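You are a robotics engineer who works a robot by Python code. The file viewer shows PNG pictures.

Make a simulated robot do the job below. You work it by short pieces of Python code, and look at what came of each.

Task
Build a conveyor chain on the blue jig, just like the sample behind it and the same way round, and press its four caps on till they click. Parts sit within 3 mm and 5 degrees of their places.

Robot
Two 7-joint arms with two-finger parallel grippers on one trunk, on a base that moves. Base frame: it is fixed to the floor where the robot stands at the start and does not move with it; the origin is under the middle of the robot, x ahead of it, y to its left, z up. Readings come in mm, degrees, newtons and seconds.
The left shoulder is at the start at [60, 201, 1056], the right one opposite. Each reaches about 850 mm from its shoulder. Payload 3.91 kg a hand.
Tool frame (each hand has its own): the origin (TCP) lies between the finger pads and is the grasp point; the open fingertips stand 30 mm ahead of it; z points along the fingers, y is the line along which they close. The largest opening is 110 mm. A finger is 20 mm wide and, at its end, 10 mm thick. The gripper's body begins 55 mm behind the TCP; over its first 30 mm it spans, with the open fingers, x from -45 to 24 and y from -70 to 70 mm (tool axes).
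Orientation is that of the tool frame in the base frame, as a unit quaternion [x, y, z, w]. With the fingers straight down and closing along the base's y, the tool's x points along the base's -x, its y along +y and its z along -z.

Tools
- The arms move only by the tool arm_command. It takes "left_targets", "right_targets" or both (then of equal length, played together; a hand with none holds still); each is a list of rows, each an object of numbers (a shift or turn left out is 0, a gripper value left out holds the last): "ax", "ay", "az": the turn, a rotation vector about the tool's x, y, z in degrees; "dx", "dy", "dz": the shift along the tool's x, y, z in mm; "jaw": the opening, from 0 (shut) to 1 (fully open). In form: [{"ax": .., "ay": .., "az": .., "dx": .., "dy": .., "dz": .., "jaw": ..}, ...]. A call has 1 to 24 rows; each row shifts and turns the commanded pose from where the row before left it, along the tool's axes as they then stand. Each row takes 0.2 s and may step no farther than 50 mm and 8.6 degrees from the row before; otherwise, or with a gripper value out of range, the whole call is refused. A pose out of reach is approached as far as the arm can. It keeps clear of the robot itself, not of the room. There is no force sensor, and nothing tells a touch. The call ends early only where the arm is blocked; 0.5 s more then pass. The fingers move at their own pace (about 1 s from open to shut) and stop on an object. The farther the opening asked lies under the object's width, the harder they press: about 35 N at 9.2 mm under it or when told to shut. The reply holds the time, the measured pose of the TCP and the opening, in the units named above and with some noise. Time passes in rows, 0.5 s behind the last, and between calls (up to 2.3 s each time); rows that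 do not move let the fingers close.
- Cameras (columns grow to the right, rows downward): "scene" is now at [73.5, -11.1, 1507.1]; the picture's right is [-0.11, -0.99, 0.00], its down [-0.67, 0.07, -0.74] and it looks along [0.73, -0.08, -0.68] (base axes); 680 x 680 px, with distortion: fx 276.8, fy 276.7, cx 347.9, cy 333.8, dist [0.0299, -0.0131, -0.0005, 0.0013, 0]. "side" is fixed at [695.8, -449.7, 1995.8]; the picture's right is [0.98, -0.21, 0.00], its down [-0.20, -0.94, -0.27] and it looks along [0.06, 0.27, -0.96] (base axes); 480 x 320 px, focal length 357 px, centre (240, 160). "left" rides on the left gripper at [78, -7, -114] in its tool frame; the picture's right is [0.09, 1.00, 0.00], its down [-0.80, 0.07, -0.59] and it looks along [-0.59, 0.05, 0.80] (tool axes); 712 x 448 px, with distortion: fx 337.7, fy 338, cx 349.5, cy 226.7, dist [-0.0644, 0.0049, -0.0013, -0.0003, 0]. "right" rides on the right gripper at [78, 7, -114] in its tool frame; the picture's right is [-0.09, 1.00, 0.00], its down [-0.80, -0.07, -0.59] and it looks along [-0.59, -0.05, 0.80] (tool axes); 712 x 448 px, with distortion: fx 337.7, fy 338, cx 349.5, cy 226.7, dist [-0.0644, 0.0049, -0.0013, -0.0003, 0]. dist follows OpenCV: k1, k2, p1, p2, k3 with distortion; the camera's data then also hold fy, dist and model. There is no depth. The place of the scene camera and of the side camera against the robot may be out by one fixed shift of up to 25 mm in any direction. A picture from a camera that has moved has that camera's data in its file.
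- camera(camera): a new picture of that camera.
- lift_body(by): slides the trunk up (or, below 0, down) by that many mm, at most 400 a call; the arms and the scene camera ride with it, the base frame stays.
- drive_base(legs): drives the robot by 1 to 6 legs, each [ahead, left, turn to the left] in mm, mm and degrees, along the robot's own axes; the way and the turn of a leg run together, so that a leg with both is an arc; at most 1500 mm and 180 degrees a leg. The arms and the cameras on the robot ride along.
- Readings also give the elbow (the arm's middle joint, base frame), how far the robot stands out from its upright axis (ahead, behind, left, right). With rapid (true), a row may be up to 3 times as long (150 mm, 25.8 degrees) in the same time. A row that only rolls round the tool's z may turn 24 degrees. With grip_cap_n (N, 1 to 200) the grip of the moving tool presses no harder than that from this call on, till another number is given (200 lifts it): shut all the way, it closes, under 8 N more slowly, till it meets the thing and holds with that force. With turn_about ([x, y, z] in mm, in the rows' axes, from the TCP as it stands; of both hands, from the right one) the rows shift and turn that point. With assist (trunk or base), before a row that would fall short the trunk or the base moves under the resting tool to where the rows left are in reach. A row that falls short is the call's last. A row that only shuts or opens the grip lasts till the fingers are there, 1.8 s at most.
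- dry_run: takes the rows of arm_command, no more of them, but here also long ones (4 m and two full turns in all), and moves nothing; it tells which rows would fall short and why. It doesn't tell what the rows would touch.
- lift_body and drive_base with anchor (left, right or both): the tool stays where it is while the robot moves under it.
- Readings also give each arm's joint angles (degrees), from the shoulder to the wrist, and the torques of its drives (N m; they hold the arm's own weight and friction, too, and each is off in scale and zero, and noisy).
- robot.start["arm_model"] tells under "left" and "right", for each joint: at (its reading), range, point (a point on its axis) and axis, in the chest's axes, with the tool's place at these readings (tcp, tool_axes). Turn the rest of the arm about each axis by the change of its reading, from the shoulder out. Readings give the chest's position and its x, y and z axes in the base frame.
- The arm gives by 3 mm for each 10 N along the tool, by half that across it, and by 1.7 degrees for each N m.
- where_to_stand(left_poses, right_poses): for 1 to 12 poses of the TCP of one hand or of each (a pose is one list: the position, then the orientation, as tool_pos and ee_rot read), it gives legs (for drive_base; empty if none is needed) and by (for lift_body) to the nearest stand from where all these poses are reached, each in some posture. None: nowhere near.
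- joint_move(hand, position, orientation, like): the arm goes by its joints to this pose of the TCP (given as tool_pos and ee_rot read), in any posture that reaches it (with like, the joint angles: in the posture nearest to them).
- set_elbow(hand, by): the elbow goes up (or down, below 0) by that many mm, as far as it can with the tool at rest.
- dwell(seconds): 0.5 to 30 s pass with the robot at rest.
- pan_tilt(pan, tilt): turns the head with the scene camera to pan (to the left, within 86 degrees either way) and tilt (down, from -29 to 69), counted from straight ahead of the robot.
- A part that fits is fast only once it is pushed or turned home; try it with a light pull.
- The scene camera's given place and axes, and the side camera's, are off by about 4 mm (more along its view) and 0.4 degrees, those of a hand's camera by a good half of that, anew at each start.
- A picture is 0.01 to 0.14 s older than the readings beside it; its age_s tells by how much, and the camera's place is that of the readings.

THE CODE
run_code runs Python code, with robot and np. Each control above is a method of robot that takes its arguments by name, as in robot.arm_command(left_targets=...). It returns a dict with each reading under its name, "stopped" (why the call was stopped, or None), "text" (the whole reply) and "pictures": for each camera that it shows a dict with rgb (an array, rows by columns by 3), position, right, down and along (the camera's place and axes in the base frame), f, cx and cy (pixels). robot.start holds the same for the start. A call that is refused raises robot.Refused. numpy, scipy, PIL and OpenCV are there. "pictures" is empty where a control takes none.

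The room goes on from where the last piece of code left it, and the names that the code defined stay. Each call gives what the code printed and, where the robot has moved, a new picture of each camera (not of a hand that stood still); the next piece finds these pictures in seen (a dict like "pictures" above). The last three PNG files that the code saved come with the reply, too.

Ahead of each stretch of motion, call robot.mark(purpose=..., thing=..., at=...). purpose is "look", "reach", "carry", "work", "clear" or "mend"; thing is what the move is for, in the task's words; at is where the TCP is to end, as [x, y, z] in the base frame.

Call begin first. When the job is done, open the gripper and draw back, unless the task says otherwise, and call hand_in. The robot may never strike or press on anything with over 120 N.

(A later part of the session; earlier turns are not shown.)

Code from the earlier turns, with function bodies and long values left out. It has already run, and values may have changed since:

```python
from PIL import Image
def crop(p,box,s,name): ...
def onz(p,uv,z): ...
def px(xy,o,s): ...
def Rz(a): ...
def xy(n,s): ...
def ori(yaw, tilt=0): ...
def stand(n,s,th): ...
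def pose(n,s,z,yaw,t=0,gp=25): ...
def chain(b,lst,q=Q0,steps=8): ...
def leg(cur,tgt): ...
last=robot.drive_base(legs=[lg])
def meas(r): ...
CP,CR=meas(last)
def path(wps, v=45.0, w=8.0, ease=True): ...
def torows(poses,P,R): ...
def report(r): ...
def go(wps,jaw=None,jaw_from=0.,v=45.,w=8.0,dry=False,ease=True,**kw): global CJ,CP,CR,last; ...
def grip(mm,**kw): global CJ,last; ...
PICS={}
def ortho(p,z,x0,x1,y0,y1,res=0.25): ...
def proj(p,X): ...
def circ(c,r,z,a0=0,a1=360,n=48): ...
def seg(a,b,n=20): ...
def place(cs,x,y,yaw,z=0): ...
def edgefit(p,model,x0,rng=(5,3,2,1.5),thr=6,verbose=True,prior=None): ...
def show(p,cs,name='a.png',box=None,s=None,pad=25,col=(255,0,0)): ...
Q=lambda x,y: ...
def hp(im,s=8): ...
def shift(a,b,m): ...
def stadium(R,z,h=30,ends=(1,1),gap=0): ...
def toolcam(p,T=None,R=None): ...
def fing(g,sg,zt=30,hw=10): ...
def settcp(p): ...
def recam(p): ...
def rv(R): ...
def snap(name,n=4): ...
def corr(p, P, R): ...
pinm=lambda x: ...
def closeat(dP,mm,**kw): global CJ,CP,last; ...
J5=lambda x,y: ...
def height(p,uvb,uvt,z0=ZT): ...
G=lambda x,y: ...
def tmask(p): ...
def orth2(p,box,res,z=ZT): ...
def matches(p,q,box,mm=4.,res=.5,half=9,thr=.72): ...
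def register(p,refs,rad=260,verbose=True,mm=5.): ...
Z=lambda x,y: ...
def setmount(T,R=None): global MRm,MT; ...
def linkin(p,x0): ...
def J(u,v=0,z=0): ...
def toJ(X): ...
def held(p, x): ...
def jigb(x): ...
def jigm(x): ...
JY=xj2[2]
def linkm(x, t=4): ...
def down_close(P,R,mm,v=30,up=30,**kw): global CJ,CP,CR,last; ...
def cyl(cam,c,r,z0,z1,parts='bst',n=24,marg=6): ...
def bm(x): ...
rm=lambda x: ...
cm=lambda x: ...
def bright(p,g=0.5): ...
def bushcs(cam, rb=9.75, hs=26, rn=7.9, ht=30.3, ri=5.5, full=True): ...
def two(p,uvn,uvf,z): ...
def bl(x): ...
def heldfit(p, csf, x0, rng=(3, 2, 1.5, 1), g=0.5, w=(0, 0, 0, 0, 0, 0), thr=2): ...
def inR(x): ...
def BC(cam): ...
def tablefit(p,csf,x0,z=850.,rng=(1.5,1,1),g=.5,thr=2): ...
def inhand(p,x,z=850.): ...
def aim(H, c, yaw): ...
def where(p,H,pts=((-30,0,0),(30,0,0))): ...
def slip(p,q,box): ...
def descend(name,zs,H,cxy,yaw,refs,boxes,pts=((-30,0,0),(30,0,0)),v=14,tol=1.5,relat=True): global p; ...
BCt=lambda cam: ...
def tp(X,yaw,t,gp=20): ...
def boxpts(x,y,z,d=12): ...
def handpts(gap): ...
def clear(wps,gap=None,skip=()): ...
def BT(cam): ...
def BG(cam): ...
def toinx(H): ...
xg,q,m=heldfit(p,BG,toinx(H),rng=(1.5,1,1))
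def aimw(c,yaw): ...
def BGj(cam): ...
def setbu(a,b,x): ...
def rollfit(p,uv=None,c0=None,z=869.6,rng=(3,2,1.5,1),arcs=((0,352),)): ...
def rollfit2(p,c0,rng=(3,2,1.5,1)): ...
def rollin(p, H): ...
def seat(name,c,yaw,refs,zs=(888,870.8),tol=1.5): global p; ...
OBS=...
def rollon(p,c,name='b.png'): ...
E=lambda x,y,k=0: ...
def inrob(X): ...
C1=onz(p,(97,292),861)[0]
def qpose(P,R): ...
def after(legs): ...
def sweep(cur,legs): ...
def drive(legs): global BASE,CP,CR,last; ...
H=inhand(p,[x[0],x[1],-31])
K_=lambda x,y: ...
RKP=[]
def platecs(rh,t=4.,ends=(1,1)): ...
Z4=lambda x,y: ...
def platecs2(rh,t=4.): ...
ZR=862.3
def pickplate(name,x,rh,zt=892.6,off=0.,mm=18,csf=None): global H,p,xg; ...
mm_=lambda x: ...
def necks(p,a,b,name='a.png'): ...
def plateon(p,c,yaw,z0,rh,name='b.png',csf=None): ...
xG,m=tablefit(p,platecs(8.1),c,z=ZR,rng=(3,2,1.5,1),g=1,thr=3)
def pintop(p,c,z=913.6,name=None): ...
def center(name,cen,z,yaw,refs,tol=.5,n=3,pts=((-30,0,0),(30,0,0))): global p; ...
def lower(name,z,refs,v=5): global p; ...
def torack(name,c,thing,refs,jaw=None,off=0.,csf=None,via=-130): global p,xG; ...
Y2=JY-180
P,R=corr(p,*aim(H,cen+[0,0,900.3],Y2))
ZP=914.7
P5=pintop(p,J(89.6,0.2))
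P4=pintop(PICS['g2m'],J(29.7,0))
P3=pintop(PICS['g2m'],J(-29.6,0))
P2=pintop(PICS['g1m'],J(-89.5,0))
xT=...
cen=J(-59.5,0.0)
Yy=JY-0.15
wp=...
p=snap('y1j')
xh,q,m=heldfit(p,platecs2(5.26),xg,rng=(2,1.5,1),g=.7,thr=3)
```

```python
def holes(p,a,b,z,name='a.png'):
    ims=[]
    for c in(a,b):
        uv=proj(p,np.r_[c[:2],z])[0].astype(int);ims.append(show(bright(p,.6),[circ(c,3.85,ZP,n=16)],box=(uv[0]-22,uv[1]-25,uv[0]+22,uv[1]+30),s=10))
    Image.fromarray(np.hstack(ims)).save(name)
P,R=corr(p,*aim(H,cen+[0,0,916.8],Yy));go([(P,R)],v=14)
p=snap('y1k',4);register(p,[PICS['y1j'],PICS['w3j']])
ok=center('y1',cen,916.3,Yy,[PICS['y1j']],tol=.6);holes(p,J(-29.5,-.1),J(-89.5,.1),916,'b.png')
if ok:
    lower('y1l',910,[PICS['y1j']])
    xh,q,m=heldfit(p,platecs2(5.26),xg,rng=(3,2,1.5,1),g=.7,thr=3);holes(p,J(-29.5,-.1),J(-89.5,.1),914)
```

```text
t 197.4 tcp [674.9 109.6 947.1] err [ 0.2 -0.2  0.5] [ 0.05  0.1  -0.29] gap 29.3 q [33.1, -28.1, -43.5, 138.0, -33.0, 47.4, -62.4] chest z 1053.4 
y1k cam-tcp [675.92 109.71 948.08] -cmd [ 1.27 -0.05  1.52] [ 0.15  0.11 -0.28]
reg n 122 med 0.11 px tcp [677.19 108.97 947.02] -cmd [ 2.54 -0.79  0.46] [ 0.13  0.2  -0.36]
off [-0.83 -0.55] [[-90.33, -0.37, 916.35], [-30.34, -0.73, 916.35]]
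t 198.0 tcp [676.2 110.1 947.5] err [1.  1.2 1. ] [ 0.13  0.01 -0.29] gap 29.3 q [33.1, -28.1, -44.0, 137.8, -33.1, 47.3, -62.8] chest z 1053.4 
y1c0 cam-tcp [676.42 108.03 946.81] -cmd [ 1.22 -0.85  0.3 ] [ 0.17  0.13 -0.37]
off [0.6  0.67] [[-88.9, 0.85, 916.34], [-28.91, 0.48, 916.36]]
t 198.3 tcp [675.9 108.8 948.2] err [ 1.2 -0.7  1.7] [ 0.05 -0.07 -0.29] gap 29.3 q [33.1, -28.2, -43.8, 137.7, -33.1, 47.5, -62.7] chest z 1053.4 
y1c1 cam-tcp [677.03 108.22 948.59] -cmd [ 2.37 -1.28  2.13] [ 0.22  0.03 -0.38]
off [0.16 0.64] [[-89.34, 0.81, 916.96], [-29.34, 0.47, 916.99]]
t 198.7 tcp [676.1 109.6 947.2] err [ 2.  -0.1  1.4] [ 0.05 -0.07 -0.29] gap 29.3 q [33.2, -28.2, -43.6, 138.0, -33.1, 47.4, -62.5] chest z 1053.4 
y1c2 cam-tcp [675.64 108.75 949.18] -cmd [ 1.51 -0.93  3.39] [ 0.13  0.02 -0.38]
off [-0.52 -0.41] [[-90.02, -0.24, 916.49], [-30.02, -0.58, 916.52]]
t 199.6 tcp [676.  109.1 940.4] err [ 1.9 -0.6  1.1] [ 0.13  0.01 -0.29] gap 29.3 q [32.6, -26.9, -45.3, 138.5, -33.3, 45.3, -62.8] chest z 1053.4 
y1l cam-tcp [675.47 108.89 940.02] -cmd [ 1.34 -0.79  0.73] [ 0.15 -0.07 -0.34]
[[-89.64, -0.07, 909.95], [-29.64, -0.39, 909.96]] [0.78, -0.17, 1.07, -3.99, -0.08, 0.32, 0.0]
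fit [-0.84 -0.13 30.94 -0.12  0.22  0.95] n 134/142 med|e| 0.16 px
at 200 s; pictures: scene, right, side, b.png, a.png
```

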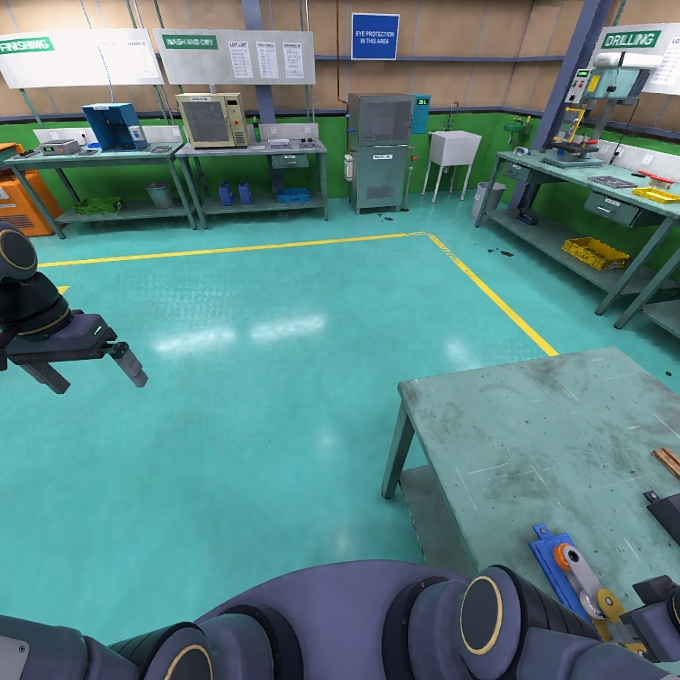

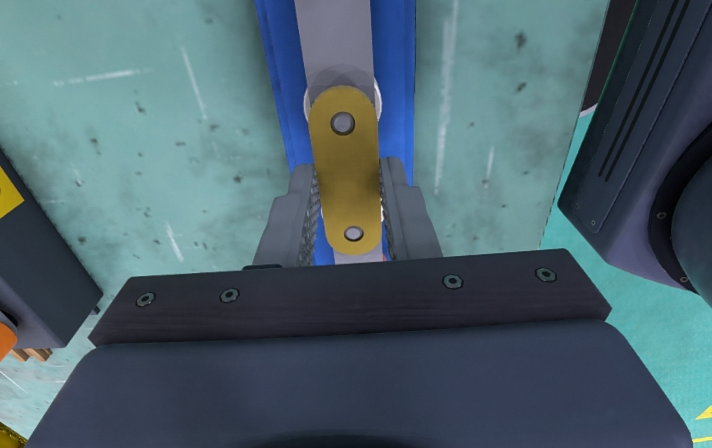

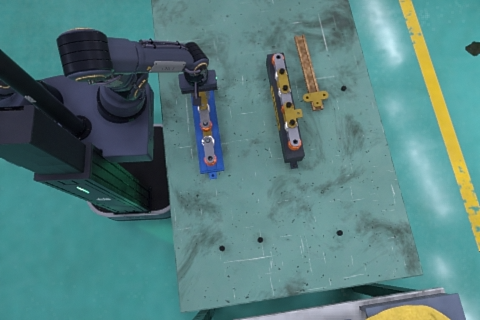

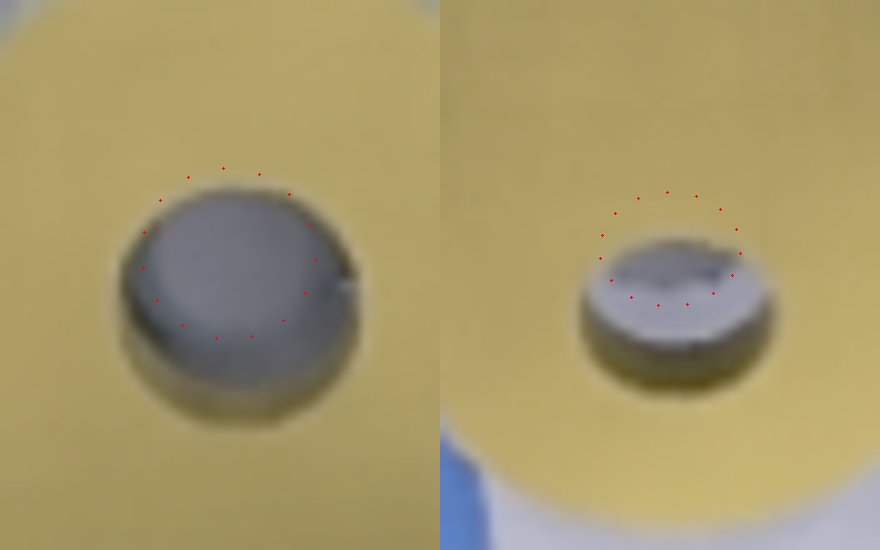

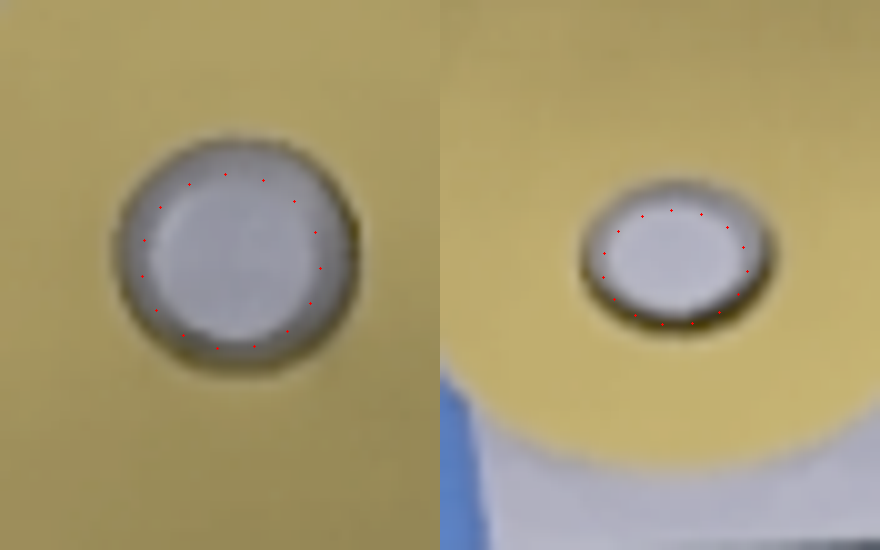

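```python
lower('y1n',898.9,[PICS['y1j']],v=12)
robot.mark(purpose='clear',thing='plain yellow top plate',at=CP.round().tolist());grip(42)
p=snap('y1m');register(p,[PICS['y1k'],PICS['w3j']]);xy1=plateon(p,cen,JY,898.8,5.26,csf=lambda cam:platecs2(5.26)(cam)[:-2])
P3=pintop(p,J(-29.5,0));P2=pintop(p,J(-89.5,0));print(P2,P3)
def tabcs(cam,t=4.):
    return [seg([-30,-15,t],[30,-15,t],24),seg([17,15,t],[30,15,t],8),seg([-30,15,t],[-17,15,t],8),circ((30,0),15,t,-88,88,30),circ((-30,0),15,t,92,268,30),circ((30,0),5.26,t,n=30),circ((-30,0),5.26,t,n=30),seg([-9,37,t],[9,37,t],10)]
q=PICS['y1h'];print([ (Rz(181.9)@(a-[1061.6,55.9,0]))[:2].round(1) for a in onz(q,[(183,146),(192,178),(208,162)],ZR+4)])
torack('y2',[1061.6,55.9,-181.9],'yellow tab plate',[PICS['y1h'],PICS['w3h']],jaw=66,off=-11.,csf=tabcs)
```

```text
t 200.2 tcp [674.5 110.4 930.5] err [0.4 0.7 2.3] [ 0.13  0.01 -0.29] gap 29.3 q [31.4, -24.5, -48.2, 139.2, -33.3, 41.8, -63.4] chest z 1053.4 
y1n cam-tcp [675.96 107.75 930.69] -cmd [ 1.83 -1.94  2.46] [ 0.07  0.04 -0.28]
[[-89.62, -0.13, 899.45], [-29.62, -0.44, 899.46]] [0.56, 0.81, 1.16, -3.73, 0.01, 0.04, 0.02]
t 201.0 tcp [675.2 108.3 929. ] err [ 1.1 -1.4  0.8] [ 0.05 -0.07 -0.29] gap 42.2 q [31.3, -24.3, -48.4, 139.3, -33.4, 41.4, -63.4] chest z 1053.3 
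y1m cam-tcp [675.46 107.9  930.14] -cmd [ 1.33 -1.78  1.91] [ 0.11  0.05 -0.43]
reg n 115 med 0.14 px tcp [677.09 108.24 928.86] -cmd [ 2.96 -1.44  0.63] [ 0.14  0.11 -0.31]
fit [677.45 108.84 -93.75 899.58  -0.07] n 89/94 med|e| 0.16 px
plate [-59.44  -0.26 899.58] yaw -0.27 pitch -0.07
[-88.71484114   0.24230771] [-29.89017677  -0.1169457 ]
[array([11.1, 39.6]), array([-9.4, 41.8]), array([-0.1, 28.3])]
{'fing-schain': 34, 'fing-scaps': 17, 'fing-stab': 36, 'fing-chain': 12, 'fing-pin-90': 27, 'fing-pin-30': 27, 'fing-rack': 0, 'fing-table': 13, 'cam-schain': 38, 'cam-scaps': 20}
t 205.0 tcp [1061.3   47.   930.2] err [ 1.3 -0.9  0.2] [ 0.23  0.23 -0.05] gap 66.0 q [72.9, 49.7, -55.4, 41.3, 45.7, 82.5, -23.5] chest z 1058.3 
y2h cam-tcp [1061.04   45.77  930.43] -cmd [ 1.01 -2.14  0.43] [ 0.22  0.17 -0.22]
reg n 95 med 0.31 px tcp [1062.62   45.45  929.27] -cmd [ 2.59 -2.46 -0.73] [ 0.32  0.15 -0.08]
fit [1061.74   53.54 -181.77] n 160/170 med|e| 0.12 px
at 205 s; pictures: scene, right, side, b.png, a.png
```

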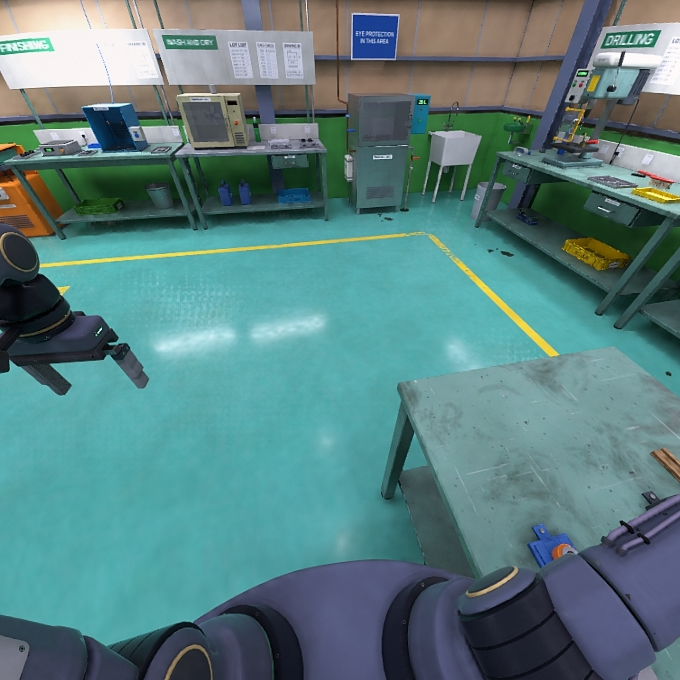

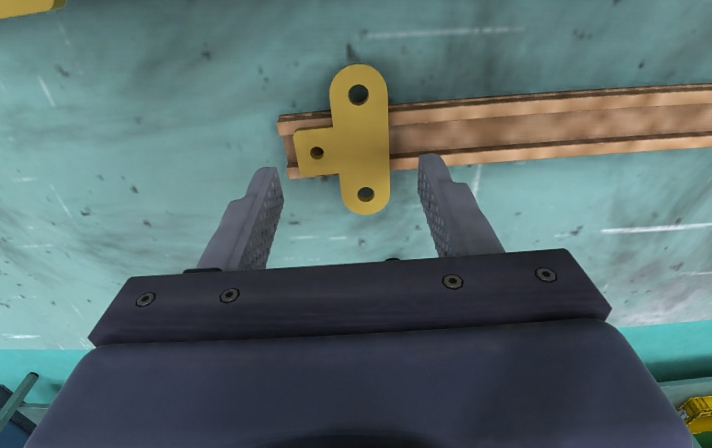

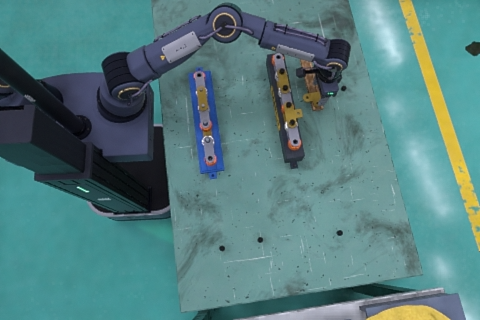

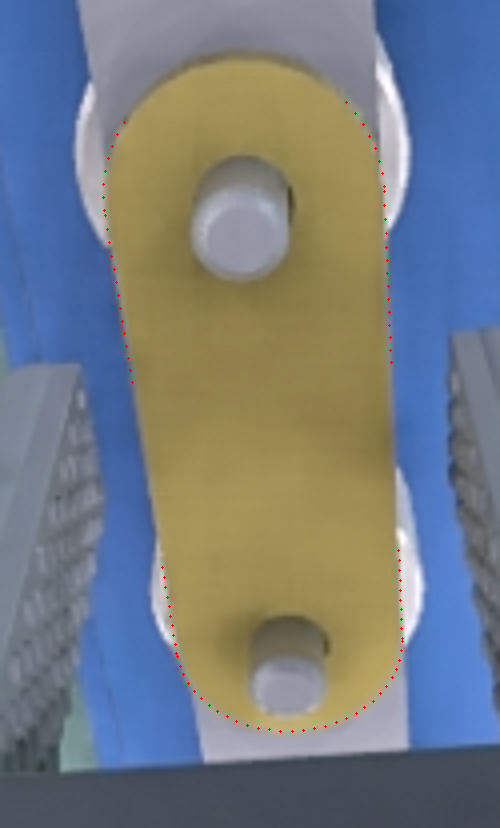

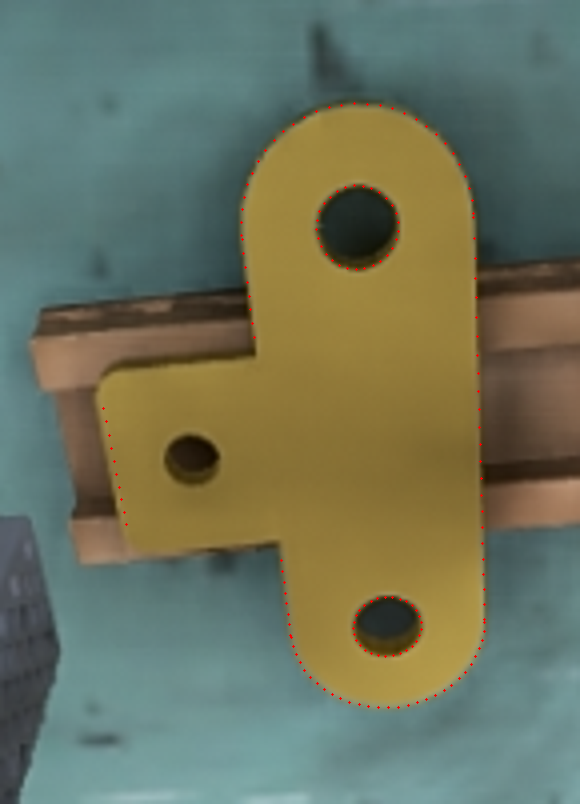

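```python
def tabcs2(cam,t=4.):
    return [seg([10,-15,t],[30,-15,t],12),seg([-30,-15,t],[-16,-15,t],8),seg([17,15,t],[30,15,t],8),seg([-30,15,t],[-17,15,t],8),circ((30,0),15,t,-88,-50,8),circ((30,0),15,t,50,88,8),circ((-30,0),15,t,92,268,30),circ((30,0),5.26,t,-80,80,20),circ((-30,0),5.26,t,-80,80,20)]
pickplate('y2',xG,5.26,off=-11.1,mm=40,csf=tabcs2)
assert 48<last['right_finger_gap']<55
cen=J(59.75,0.14);Yy=JY+0.35
robot.mark(purpose='carry',thing='yellow tab plate',at=J(60,11,929).round().tolist())
wp=[(CP+[-2,0,55],CR),aimw([1030,50,990],-176),aimw([860,15,1000],-135),aimw(cen+[14,2,955],Yy-3),aimw(cen+[-2.4,1.3,927],Yy)]
clear(wp,gap=52);go(wp+[aimw(cen+[0,0,899],Yy)],dry=True);go(wp)
p=snap('y2j');register(p,[PICS['p2j'],PICS['g2j'],PICS['o2j']]);print(where(p,H))
xh,q,m=heldfit(p,tabcs2,xg,rng=(2,1.5,1),g=.7,thr=3)
```

```text
t 206.7 tcp [1059.8   43.7  894. ] err [ 1.  -1.2  0.7] [-0.13  0.16 -0.26] gap 52.3 q [72.5, 52.1, -54.4, 44.3, 45.9, 77.5, -24.7] chest z 1058.3 
y2g cam-tcp [1059.76   42.89  893.59] -cmd [ 0.95 -2.01  0.26] [-0.09  0.21 -0.43]
reg n 58 med 0.17 px tcp [1060.61   42.65  892.85] -cmd [ 1.8  -2.26 -0.48] [-0.03  0.14 -0.28]
fit [1061.83   53.89 -181.78] n 122/122 med|e| 0.09 px
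[-0.81 11.47 30.48  0.19 -0.02 -0.35]
fit [-0.95 11.51 30.77  0.18  0.02 -0.85] n 122/122 med|e| 0.07 px
{'fing-scaps': 29, 'fing-stab': 43, 'fing-chain': 29, 'fing-pin30': 21, 'fing-pin90': 22, 'fing-rack': 0, 'fing-table': 20, 'cam-schain': 44, 'cam-scaps': 26}
16 rows every row is in reach
t 210.8 tcp [679.4 -10.  959.2] err [-0.   0.3  1.7] [ 0.16  0.19 -0.49] gap 52.2 q [45.6, -24.9, -62.5, 127.5, -21.0, 46.3, -102.8] chest z 1055.0 
y2j cam-tcp [678.99 -11.1  958.72] -cmd [-0.45 -0.77  1.18] [ 0.17 -0.05 -0.5 ]
reg n 141 med 0.09 px tcp [681.35 -10.19 958.53] -cmd [1.92 0.14 0.98] [ 0.14  0.04 -0.43]
[[ 28.19  -0.4  928.06]
 [ 88.19  -0.49 927.92]]
fit [-1.09 11.44 31.2   0.13  0.47  0.25] n 122/122 med|e| 0.11 px
at 211 s; pictures: scene, right, side, b.png
```

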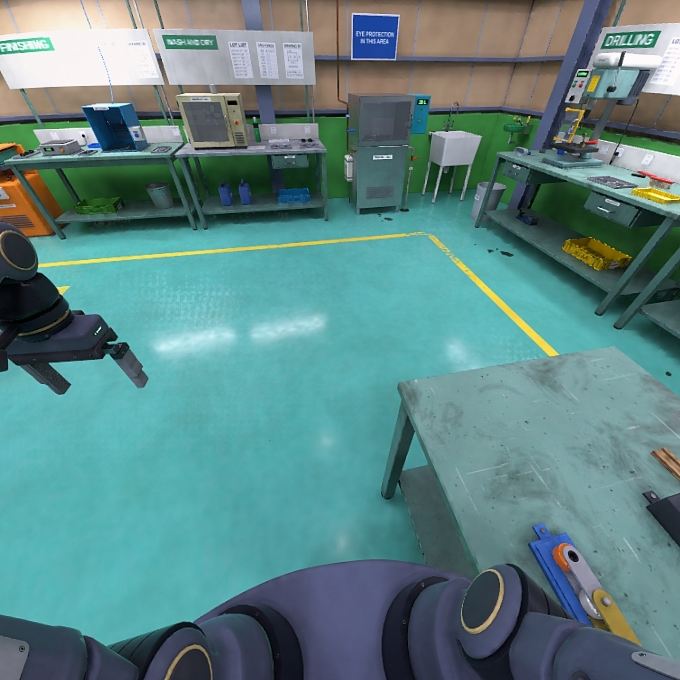

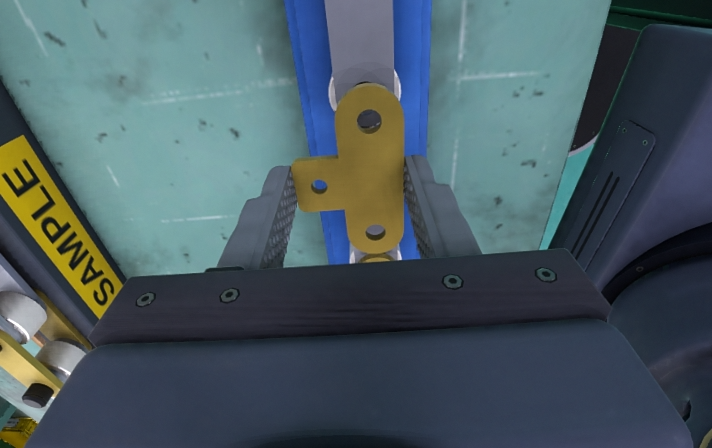

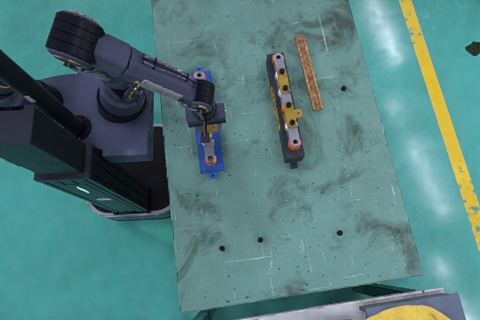

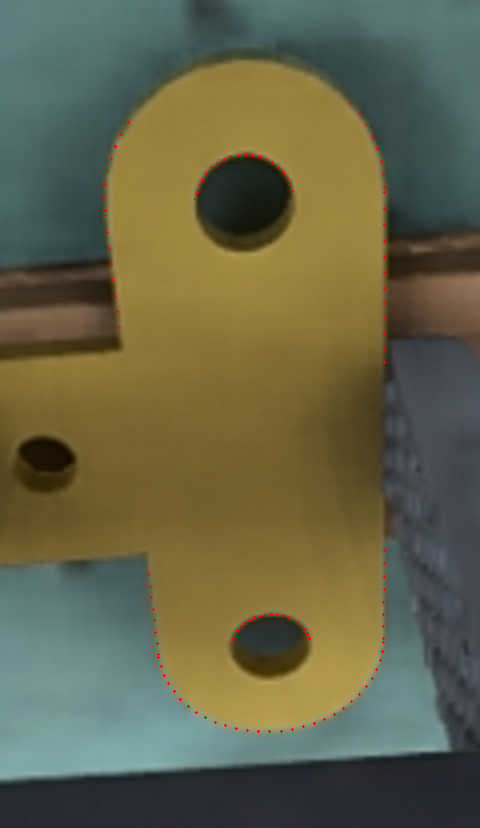

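```python
def center(name,cen,z,yaw,refs,tol=.75,n=3,pts=((-30,0,0),(30,0,0)),gain=.65):
    global p
    for i in range(n+1):
        w=where(p,H,pts);e=w.mean(0)[:2]-toJ(cen)[:2];print('off',e.round(2),w.tolist())
        if np.linalg.norm(e)<tol or i==n: return np.linalg.norm(e)<tol
        P,R=corr(p,*aim(H,[cen[0],cen[1],z],yaw));P[:2]=CP[:2]+gain*(P[:2]-CP[:2]);go([(P,CR)],v=14);p0=p
        p=snap(name+'c%d'%i,4);register(p,[p0]+refs,verbose=False)
P,R=corr(p,*aim(H,J(59.6,0.1,917),Yy));go([(P,R)],v=14)
p=snap('y2k',4);register(p,[PICS['y2j'],PICS['p2j']])
ok=center('y2',cen,916.5,Yy,[PICS['y2j']]);holes(p,J(89.8,.3),J(29.7,-.1),916,'b.png')
if ok:
    lower('y2l',910,[PICS['y2j']])
    xh,q,m=heldfit(p,tabcs2,xg,rng=(3,2,1.5,1),g=.7,thr=3);holes(p,J(89.8,.3),J(29.7,-.1),914)
```

```text
t 211.4 tcp [681.4 -10.5 946. ] err [ 1.5  1.1 -0.6] [-0.28  0.16 -0.35] gap 52.2 q [42.6, -23.0, -66.4, 128.2, -20.8, 43.3, -103.7] chest z 1055.1 
y2k cam-tcp [679.44 -11.61 947.58] -cmd [-0.45  0.01  1.01] [-0.2   0.23 -0.44]
reg n 124 med 0.08 px tcp [682.6  -11.45 946.92] -cmd [2.72 0.17 0.35] [-0.25  0.21 -0.34]
off [-0.    0.67] [[29.75, 0.59, 916.19], [89.75, 1.04, 916.6]]
t 212.2 tcp [680.3 -11.5 941.1] err [0.4 0.1 0.9] [-0.2   0.24 -0.44] gap 52.2 q [40.6, -22.0, -68.8, 128.6, -20.5, 41.6, -104.1] chest z 1055.0 
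y2l cam-tcp [679.99 -12.34 940.66] -cmd [ 0.11 -0.72  0.49] [-0.21  0.25 -0.5 ]
[[29.34, 0.19, 909.79], [89.33, 0.64, 910.2]] [1.3, 0.45, 1.34, -5.43, 0.04, -0.22, 0.01]
fit [-0.35 11.47 29.83  0.12 -0.56 -0.58] n 114/122 med|e| 0.07 px
at 212 s; pictures: scene, right, side, b.png, a.png
```

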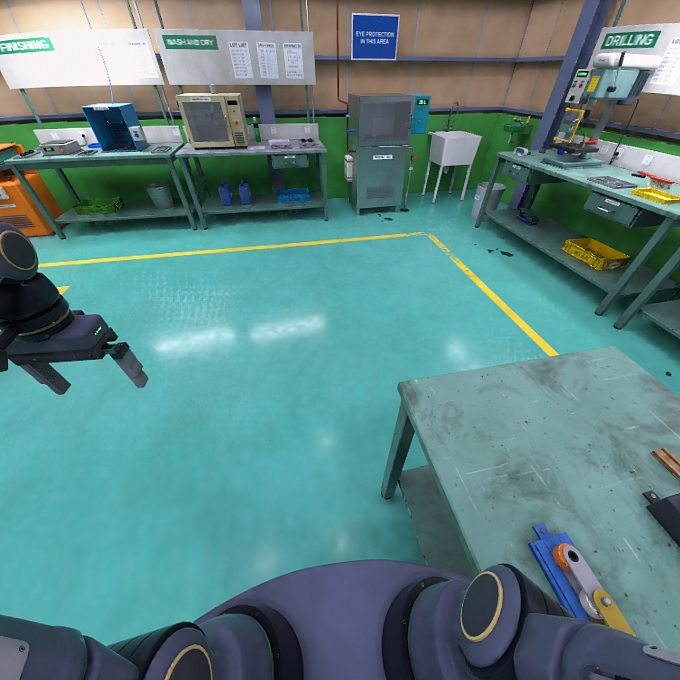

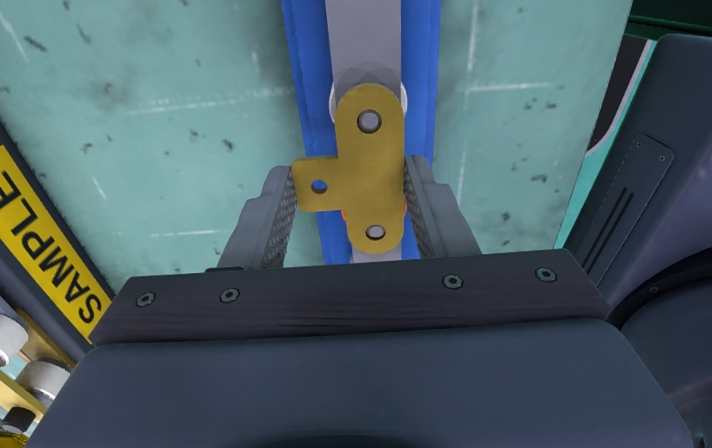

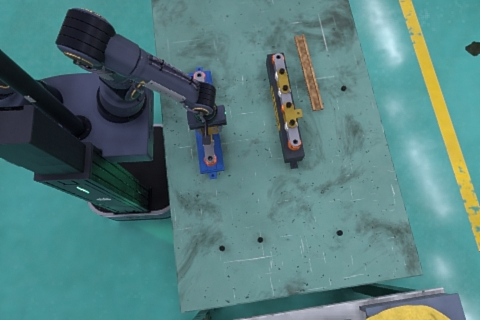

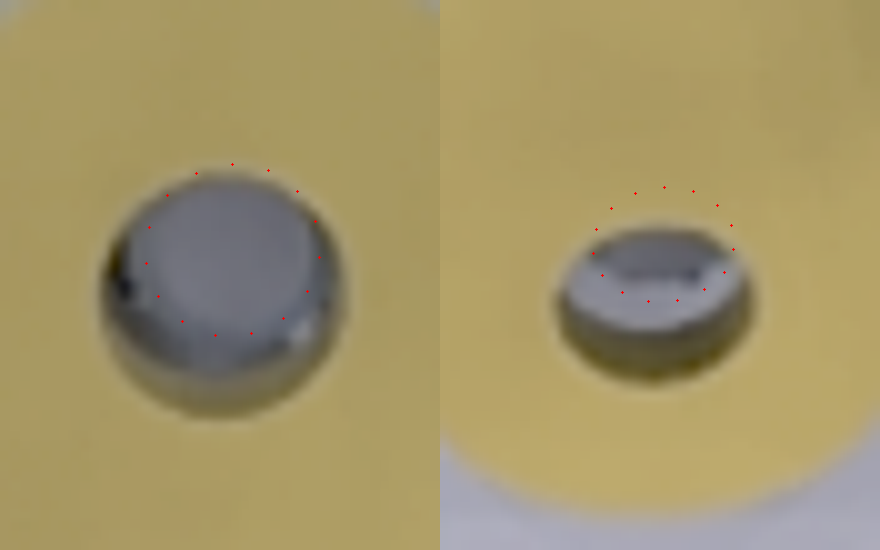

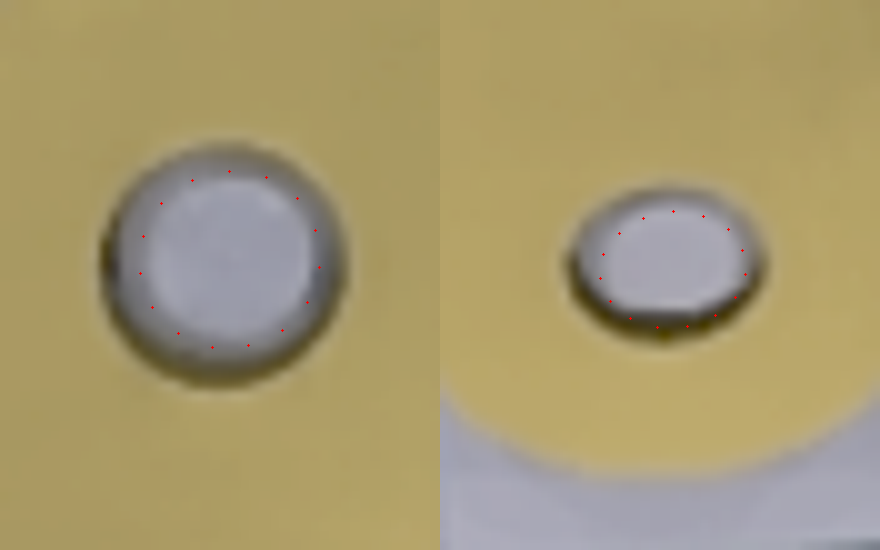

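```python
lower('y2n',898.9,[PICS['y2j']],v=12)
robot.mark(purpose='clear',thing='yellow tab plate',at=CP.round().tolist());grip(64)
p=snap('y2m');register(p,[PICS['y2k'],PICS['p2j']]);xy2=plateon(p,cen,JY,899,5.26,csf=lambda cam:tabcs2(cam)[:-2]+[seg([-9,37.2,4],[9,37.2,4],10)])
P5=pintop(p,J(89.6,.3));P4=pintop(p,J(29.6,0));print(P4,P5)
q=PICS['mv1'];crop(bright(q,.6),(20,60,240,370),4,'a.png')
crop(bright(PICS['p2g'],.4),(510,158,570,215),12,'c.png')
```

```text
t 212.8 tcp [680.9 -10.9 930. ] err [1.  0.7 0.9] [-0.11  0.32 -0.35] gap 52.2 q [36.7, -20.7, -73.6, 129.1, -19.8, 39.2, -105.0] chest z 1055.1 
y2n cam-tcp [681.55 -12.33 931.02] -cmd [ 1.67 -0.71  1.94] [-0.01  0.34 -0.47]
[[29.72, 0.51, 899.71], [89.72, 0.95, 900.0]] [1.36, 0.86, 1.36, -5.06, -0.12, -0.9, 0.03]
t 213.6 tcp [680.9 -11.1 929.8] err [1.  0.5 0.7] [-0.2   0.24 -0.35] gap 64.2 q [36.8, -20.7, -73.5, 129.2, -19.8, 39.0, -104.9] chest z 1055.0 
y2m cam-tcp [681.64 -12.44 930.76] -cmd [ 1.75 -0.83  1.68] [-0.07  0.26 -0.48]
reg n 102 med 0.10 px tcp [682.56 -11.6  930.12] -cmd [2.68 0.01 1.04] [-0.18  0.25 -0.37]
fit [671.19 -11.16 -92.82 902.06  -2.25] n 76/92 med|e| 0.18 px
plate [ 60.72   0.77 902.06] yaw 0.66 pitch -2.25
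[30.32298455  0.23601917] [89.39826379  0.3280061 ]
at 214 s; pictures: scene, right, side, b.png, a.png, c.png
```

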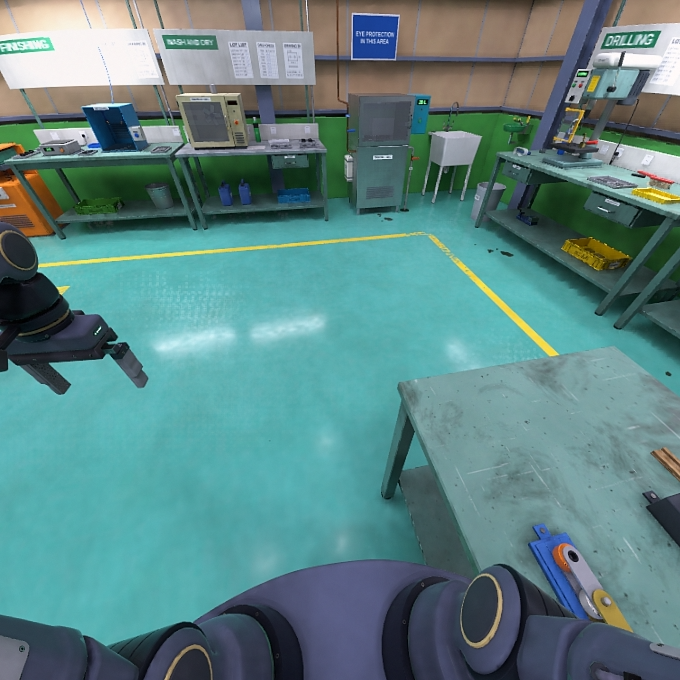

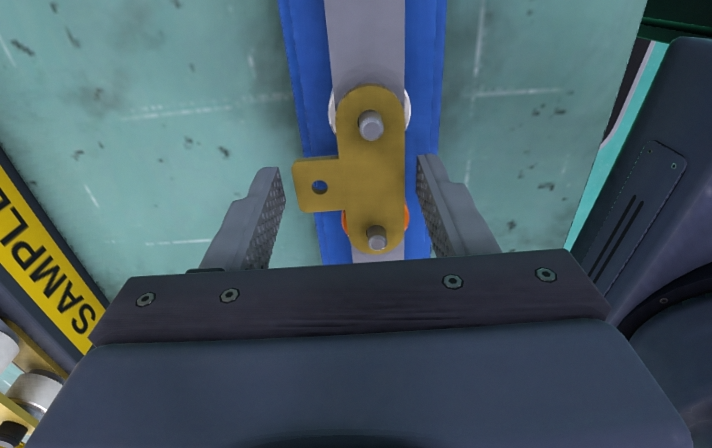

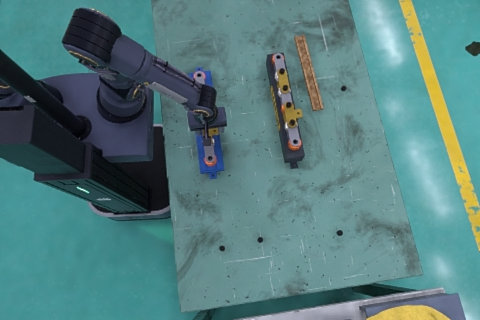

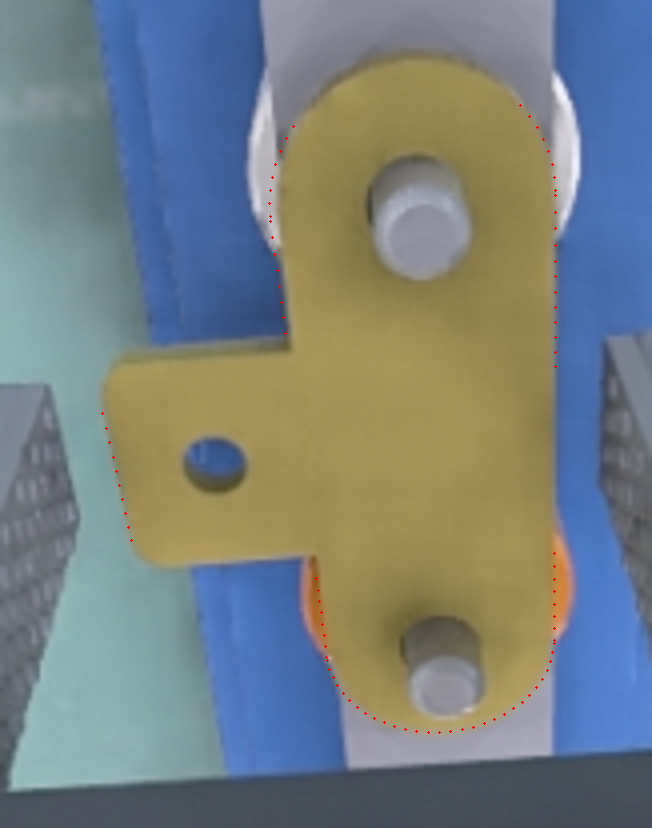

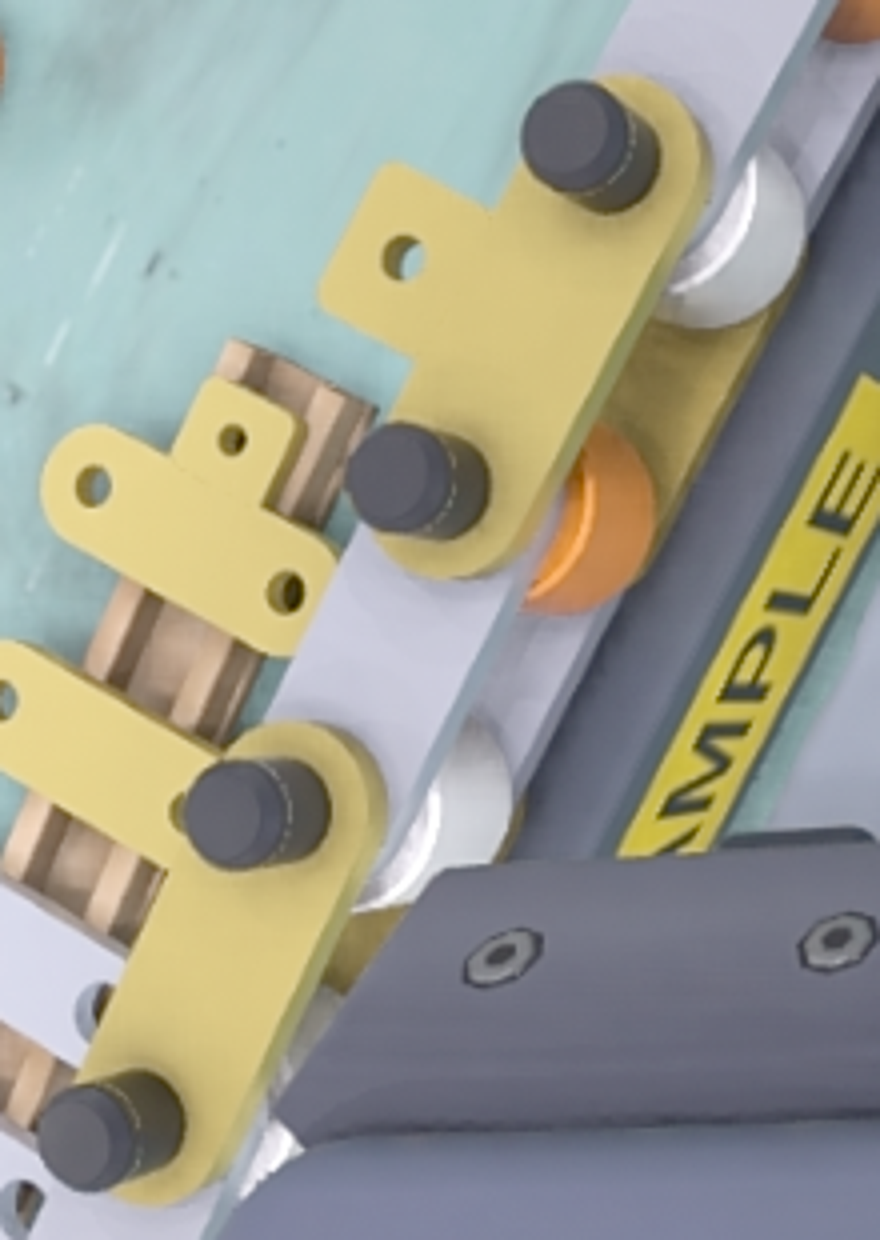

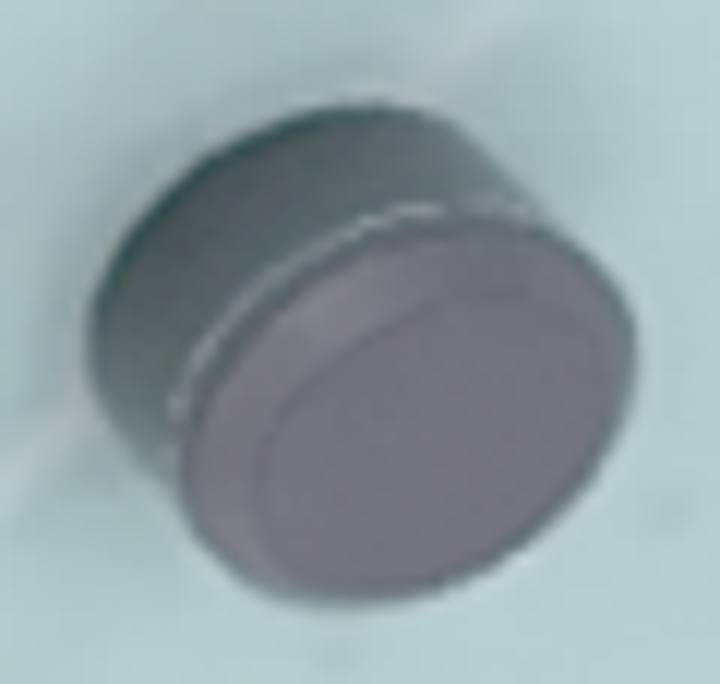

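```python
ZP=914.;pintop.__defaults__=(ZP,None)
P4=pintop(p,J(29.6,0));P5=pintop(p,J(89.6,.3));P3=pintop(PICS['y1m'],J(-29.5,0));P2=pintop(PICS['y1m'],J(-89.5,0));print(P2,P3,P4,P5)
q=PICS['p2g'];m=lambda x:cyl(q['position'],x[:2],x[2],850,x[3],'bs')+cyl(q['position'],x[:2],x[2],x[3],x[3],'b',marg=15)+[circ(x[:2],x[4],x[5])]
x=edgefit(bright(q,.4),m,[766.9,-378.9,8.95,860.4,7,862],rng=(1.5,1),thr=1);show(bright(q,.4),m(x),'a.png',pad=6,s=10)
q=PICS['mv1'];c4=onz(q,px((570,135),(20,60),4),963)[0];c3=onz(q,px((390,477),(20,60),4),963)[0];print(toJ(c4),toJ(c3),np.linalg.norm(c4-c3))
def m(x):
    cam=Rz(-x[2])@(q['position']-[x[0],x[1],x[3]]);cs=[seg([-30,-15,0],[30,-15,0],20),circ((30,0),15,0,-88,20,20),circ((-30,0),15,0,170,268,20),seg([-9,37.2,0],[9,37.2,0],10)]
    for u in(-30,30): cs+=cyl(cam,np.array([u,0.]),8.95,x[4],x[5],'bt')
    return place(cs,*x[:4])
x=edgefit(bright(q,.6),m,[*J(61,268.5)[:2],JY,951,0,10.4],rng=(3,2,1.5,1),thr=2);show(bright(q,.6),m(x),'b.png',pad=10,s=6)
```

```text
[-89.2696025    0.28768605] [-30.15306476  -0.07153688] [29.72628468  0.1380405 ] [89.14112292  0.29837857]
fit [ 766.84 -378.83    8.93  860.69    7.23  862.25] n 104/120 med|e| 0.09 px
[ 89.85242793 269.64612285 963.        ] [ 29.50583885 270.33631327 963.        ] 60.35053583840437
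fit [939.53 -26.74 -93.51 951.44   0.99  10.98] n 154/166 med|e| 0.11 px
at 214 s; pictures: a.png, b.png
```

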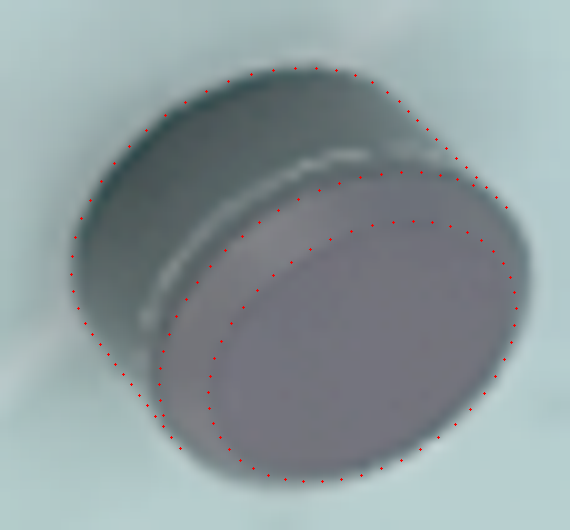

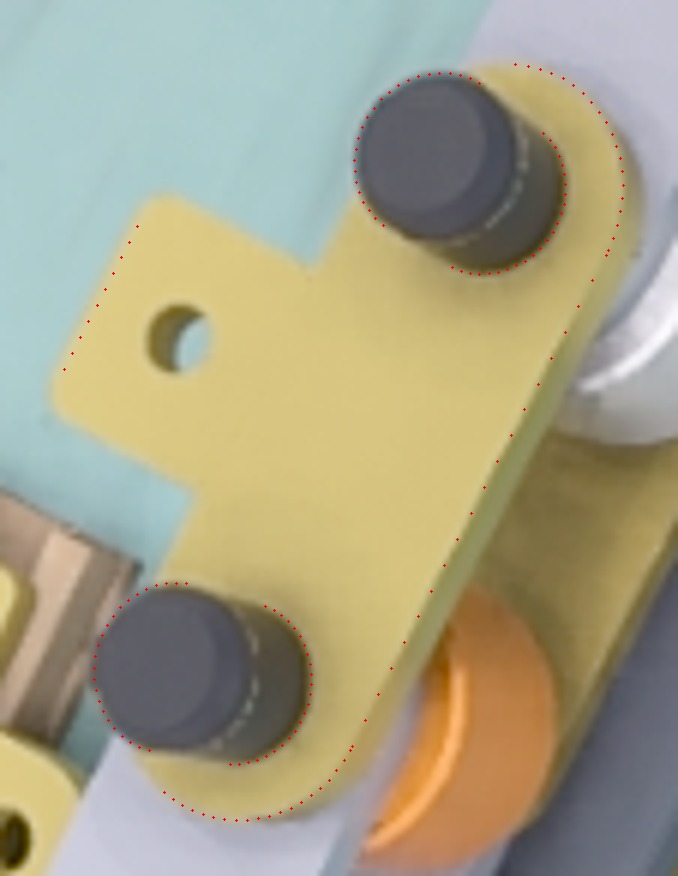

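```python
def captcp(c,yaw,t,zlow=850.8,xo=0.):
    R=ori(yaw,t);z=zlow+(10+xo)*np.sin(np.radians(t));return np.array([c[0],c[1],z])-R@[xo,0,30],R
fin=captcp(C1,-27,22,xo=-4);hov=(fin[0]+[0,0,45],fin[1])
wp=[(CP+[2,0,45],CR),([830,20,1015],ori(-72,8)),([1000,55,1020],ori(-40,20)),(fin[0]+[-22,3,95],fin[1]),(hov[0]+[-1,2,0],hov[1])]
clear(wp+[fin],gap=36);go(wp+[fin],dry=True)
robot.mark(purpose='reach',thing='first cap',at=fin[0].round().tolist())
go(wp,jaw=36,jaw_from=1)
p=snap('c1h');register(p,[PICS['o1h'],PICS['o2h'],PICS['y2h'],PICS['w3h']],mm=7.)
def capcs(cam,c,z0,parts='bst'):
    d=np.hypot(*(np.array(cam[:2])-c[:2]))
    return [circ(c,8.93,z0+10.5,0,352,40)] if d<11 else cyl(cam,np.array(c[:2]),8.93,z0,z0+10.5,parts)
def capfit(p,c0,z0=850.,rng=(4,2,1.5,1),name=None):
    parts='bt' if np.hypot(*(p['position'][:2]-c0[:2]))<60 else 'bst'
    m=lambda x:capcs(p['position'],x,z0,parts);x=edgefit(p,m,c0[:2],rng=rng,thr=4)
    if name: show(bright(p,.6),m(x),name,pad=20,s=7)
    return x
x=capfit(p,C1,name='a.png')
```

```text
{'fing-schain': 37, 'fing-scaps': 19, 'fing-chain': 7, 'fing-pin30': 15, 'fing-pin90': 13, 'fing-rack': 29, 'fing-table': 1}
16 rows every row is in reach
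t 217.8 tcp [1162.5   69.3  927.1] err [ 1.4 -1.4 -0.3] [-0.1   0.21 -0.12] gap 36.3 q [75.7, 53.7, -39.2, 27.4, 26.4, 62.7, -163.2] chest z 1054.8 
c1h cam-tcp [1162.11   67.35  928.67] -cmd [ 1.05 -3.39  1.31] [-0.13  0.32 -0.19]
reg n 82 med 0.58 px tcp [1161.81   67.45  927.27] -cmd [ 0.76 -3.29 -0.09] [-0.16  0.2  -0.17]
fit [1168.83   67.42] n 48/48 med|e| 0.13 px
at 218 s; pictures: scene, right, side, a.png
```

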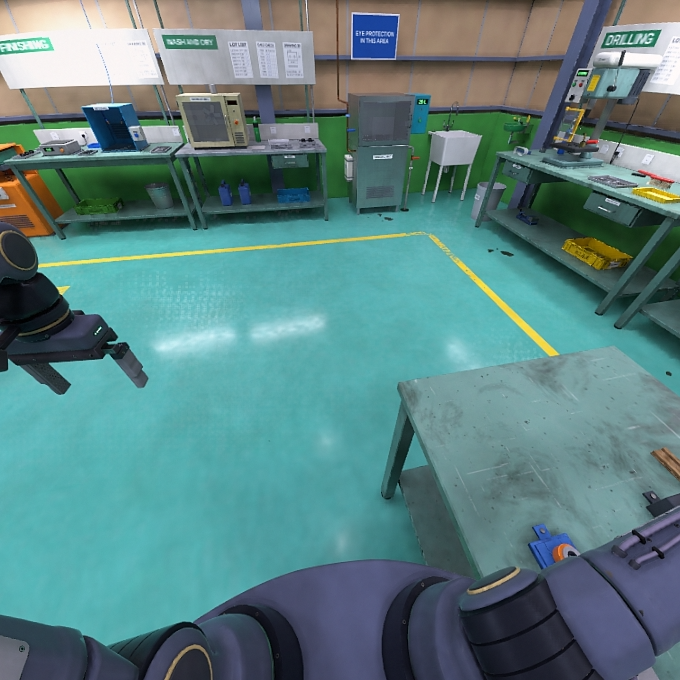

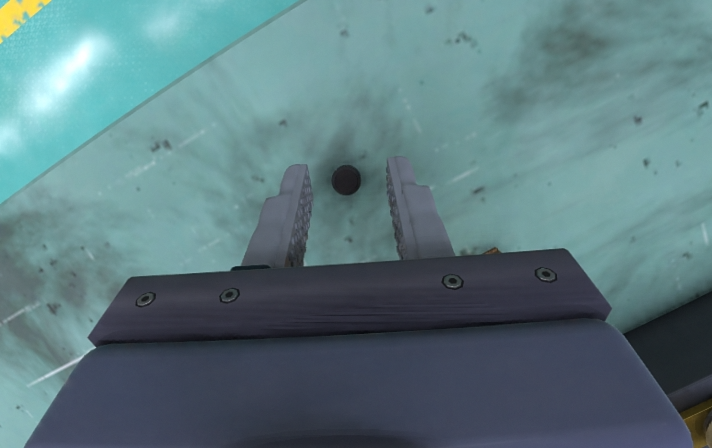

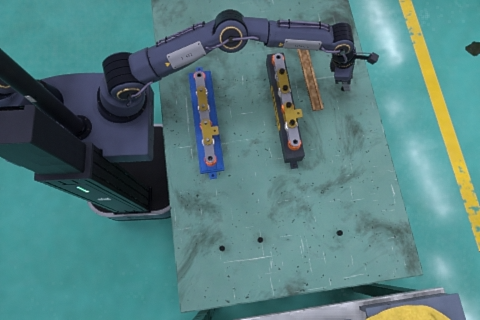

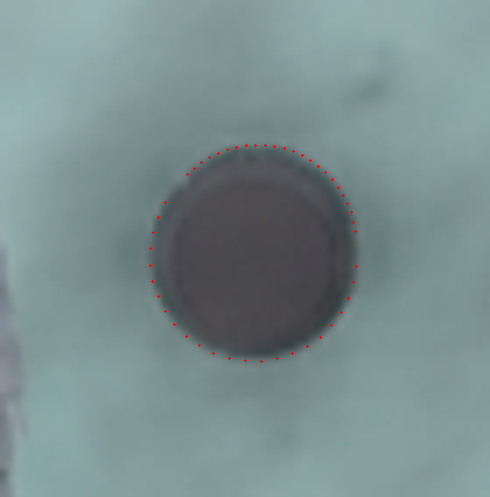

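```python
p=PICS['c1h']
Image.fromarray(bright(p,.7)['rgb']).save('a.png')
P,R=corr(p,*captcp(x,-27,22,xo=-4));print(P,P-CP)
print(J(*P2,914),J(*P3,914),J(*P4,914),J(*P5,914))
print(OBS)
s=robot.camera(camera='side')['pictures']['side'];crop(s,(0,0,480,320),2,'b.png')
```

```text
[1161.36639771   74.13148605  882.45195036] [  0.31020601   3.38910601 -44.90963121]
[679.80414139 138.58291675 914.        ] [675.86060729  79.59696407 914.        ] [672.43856787  19.81511015 914.        ] [668.99554886 -39.50010149 914.        ]
{'sblock': ((-185, 185), (243, 297), (800, 915)), 'schain': ((-170, 170), (249, 289), (800, 950)), 'scaps': ((-101, 101), (253, 285), (800, 968)), 'stab': ((46, 76), (260, 308), (800, 955)), 'chain': ((-169, 169), (-19, 19), (800, 898)), 'pin-90': ((-96, -84), (-6, 6), (800, 915)), 'pin-30': ((-36, -24), (-6, 6), (800, 915)), 'pin30': ((24, 36), (-6, 6), (800, 915)), 'pin90': ((84, 96), (-6, 6), (800, 915)), 'rack': ((-275, 20), (335, 432), (800, 870))}
at 218 s; pictures: a.png, b.png
```

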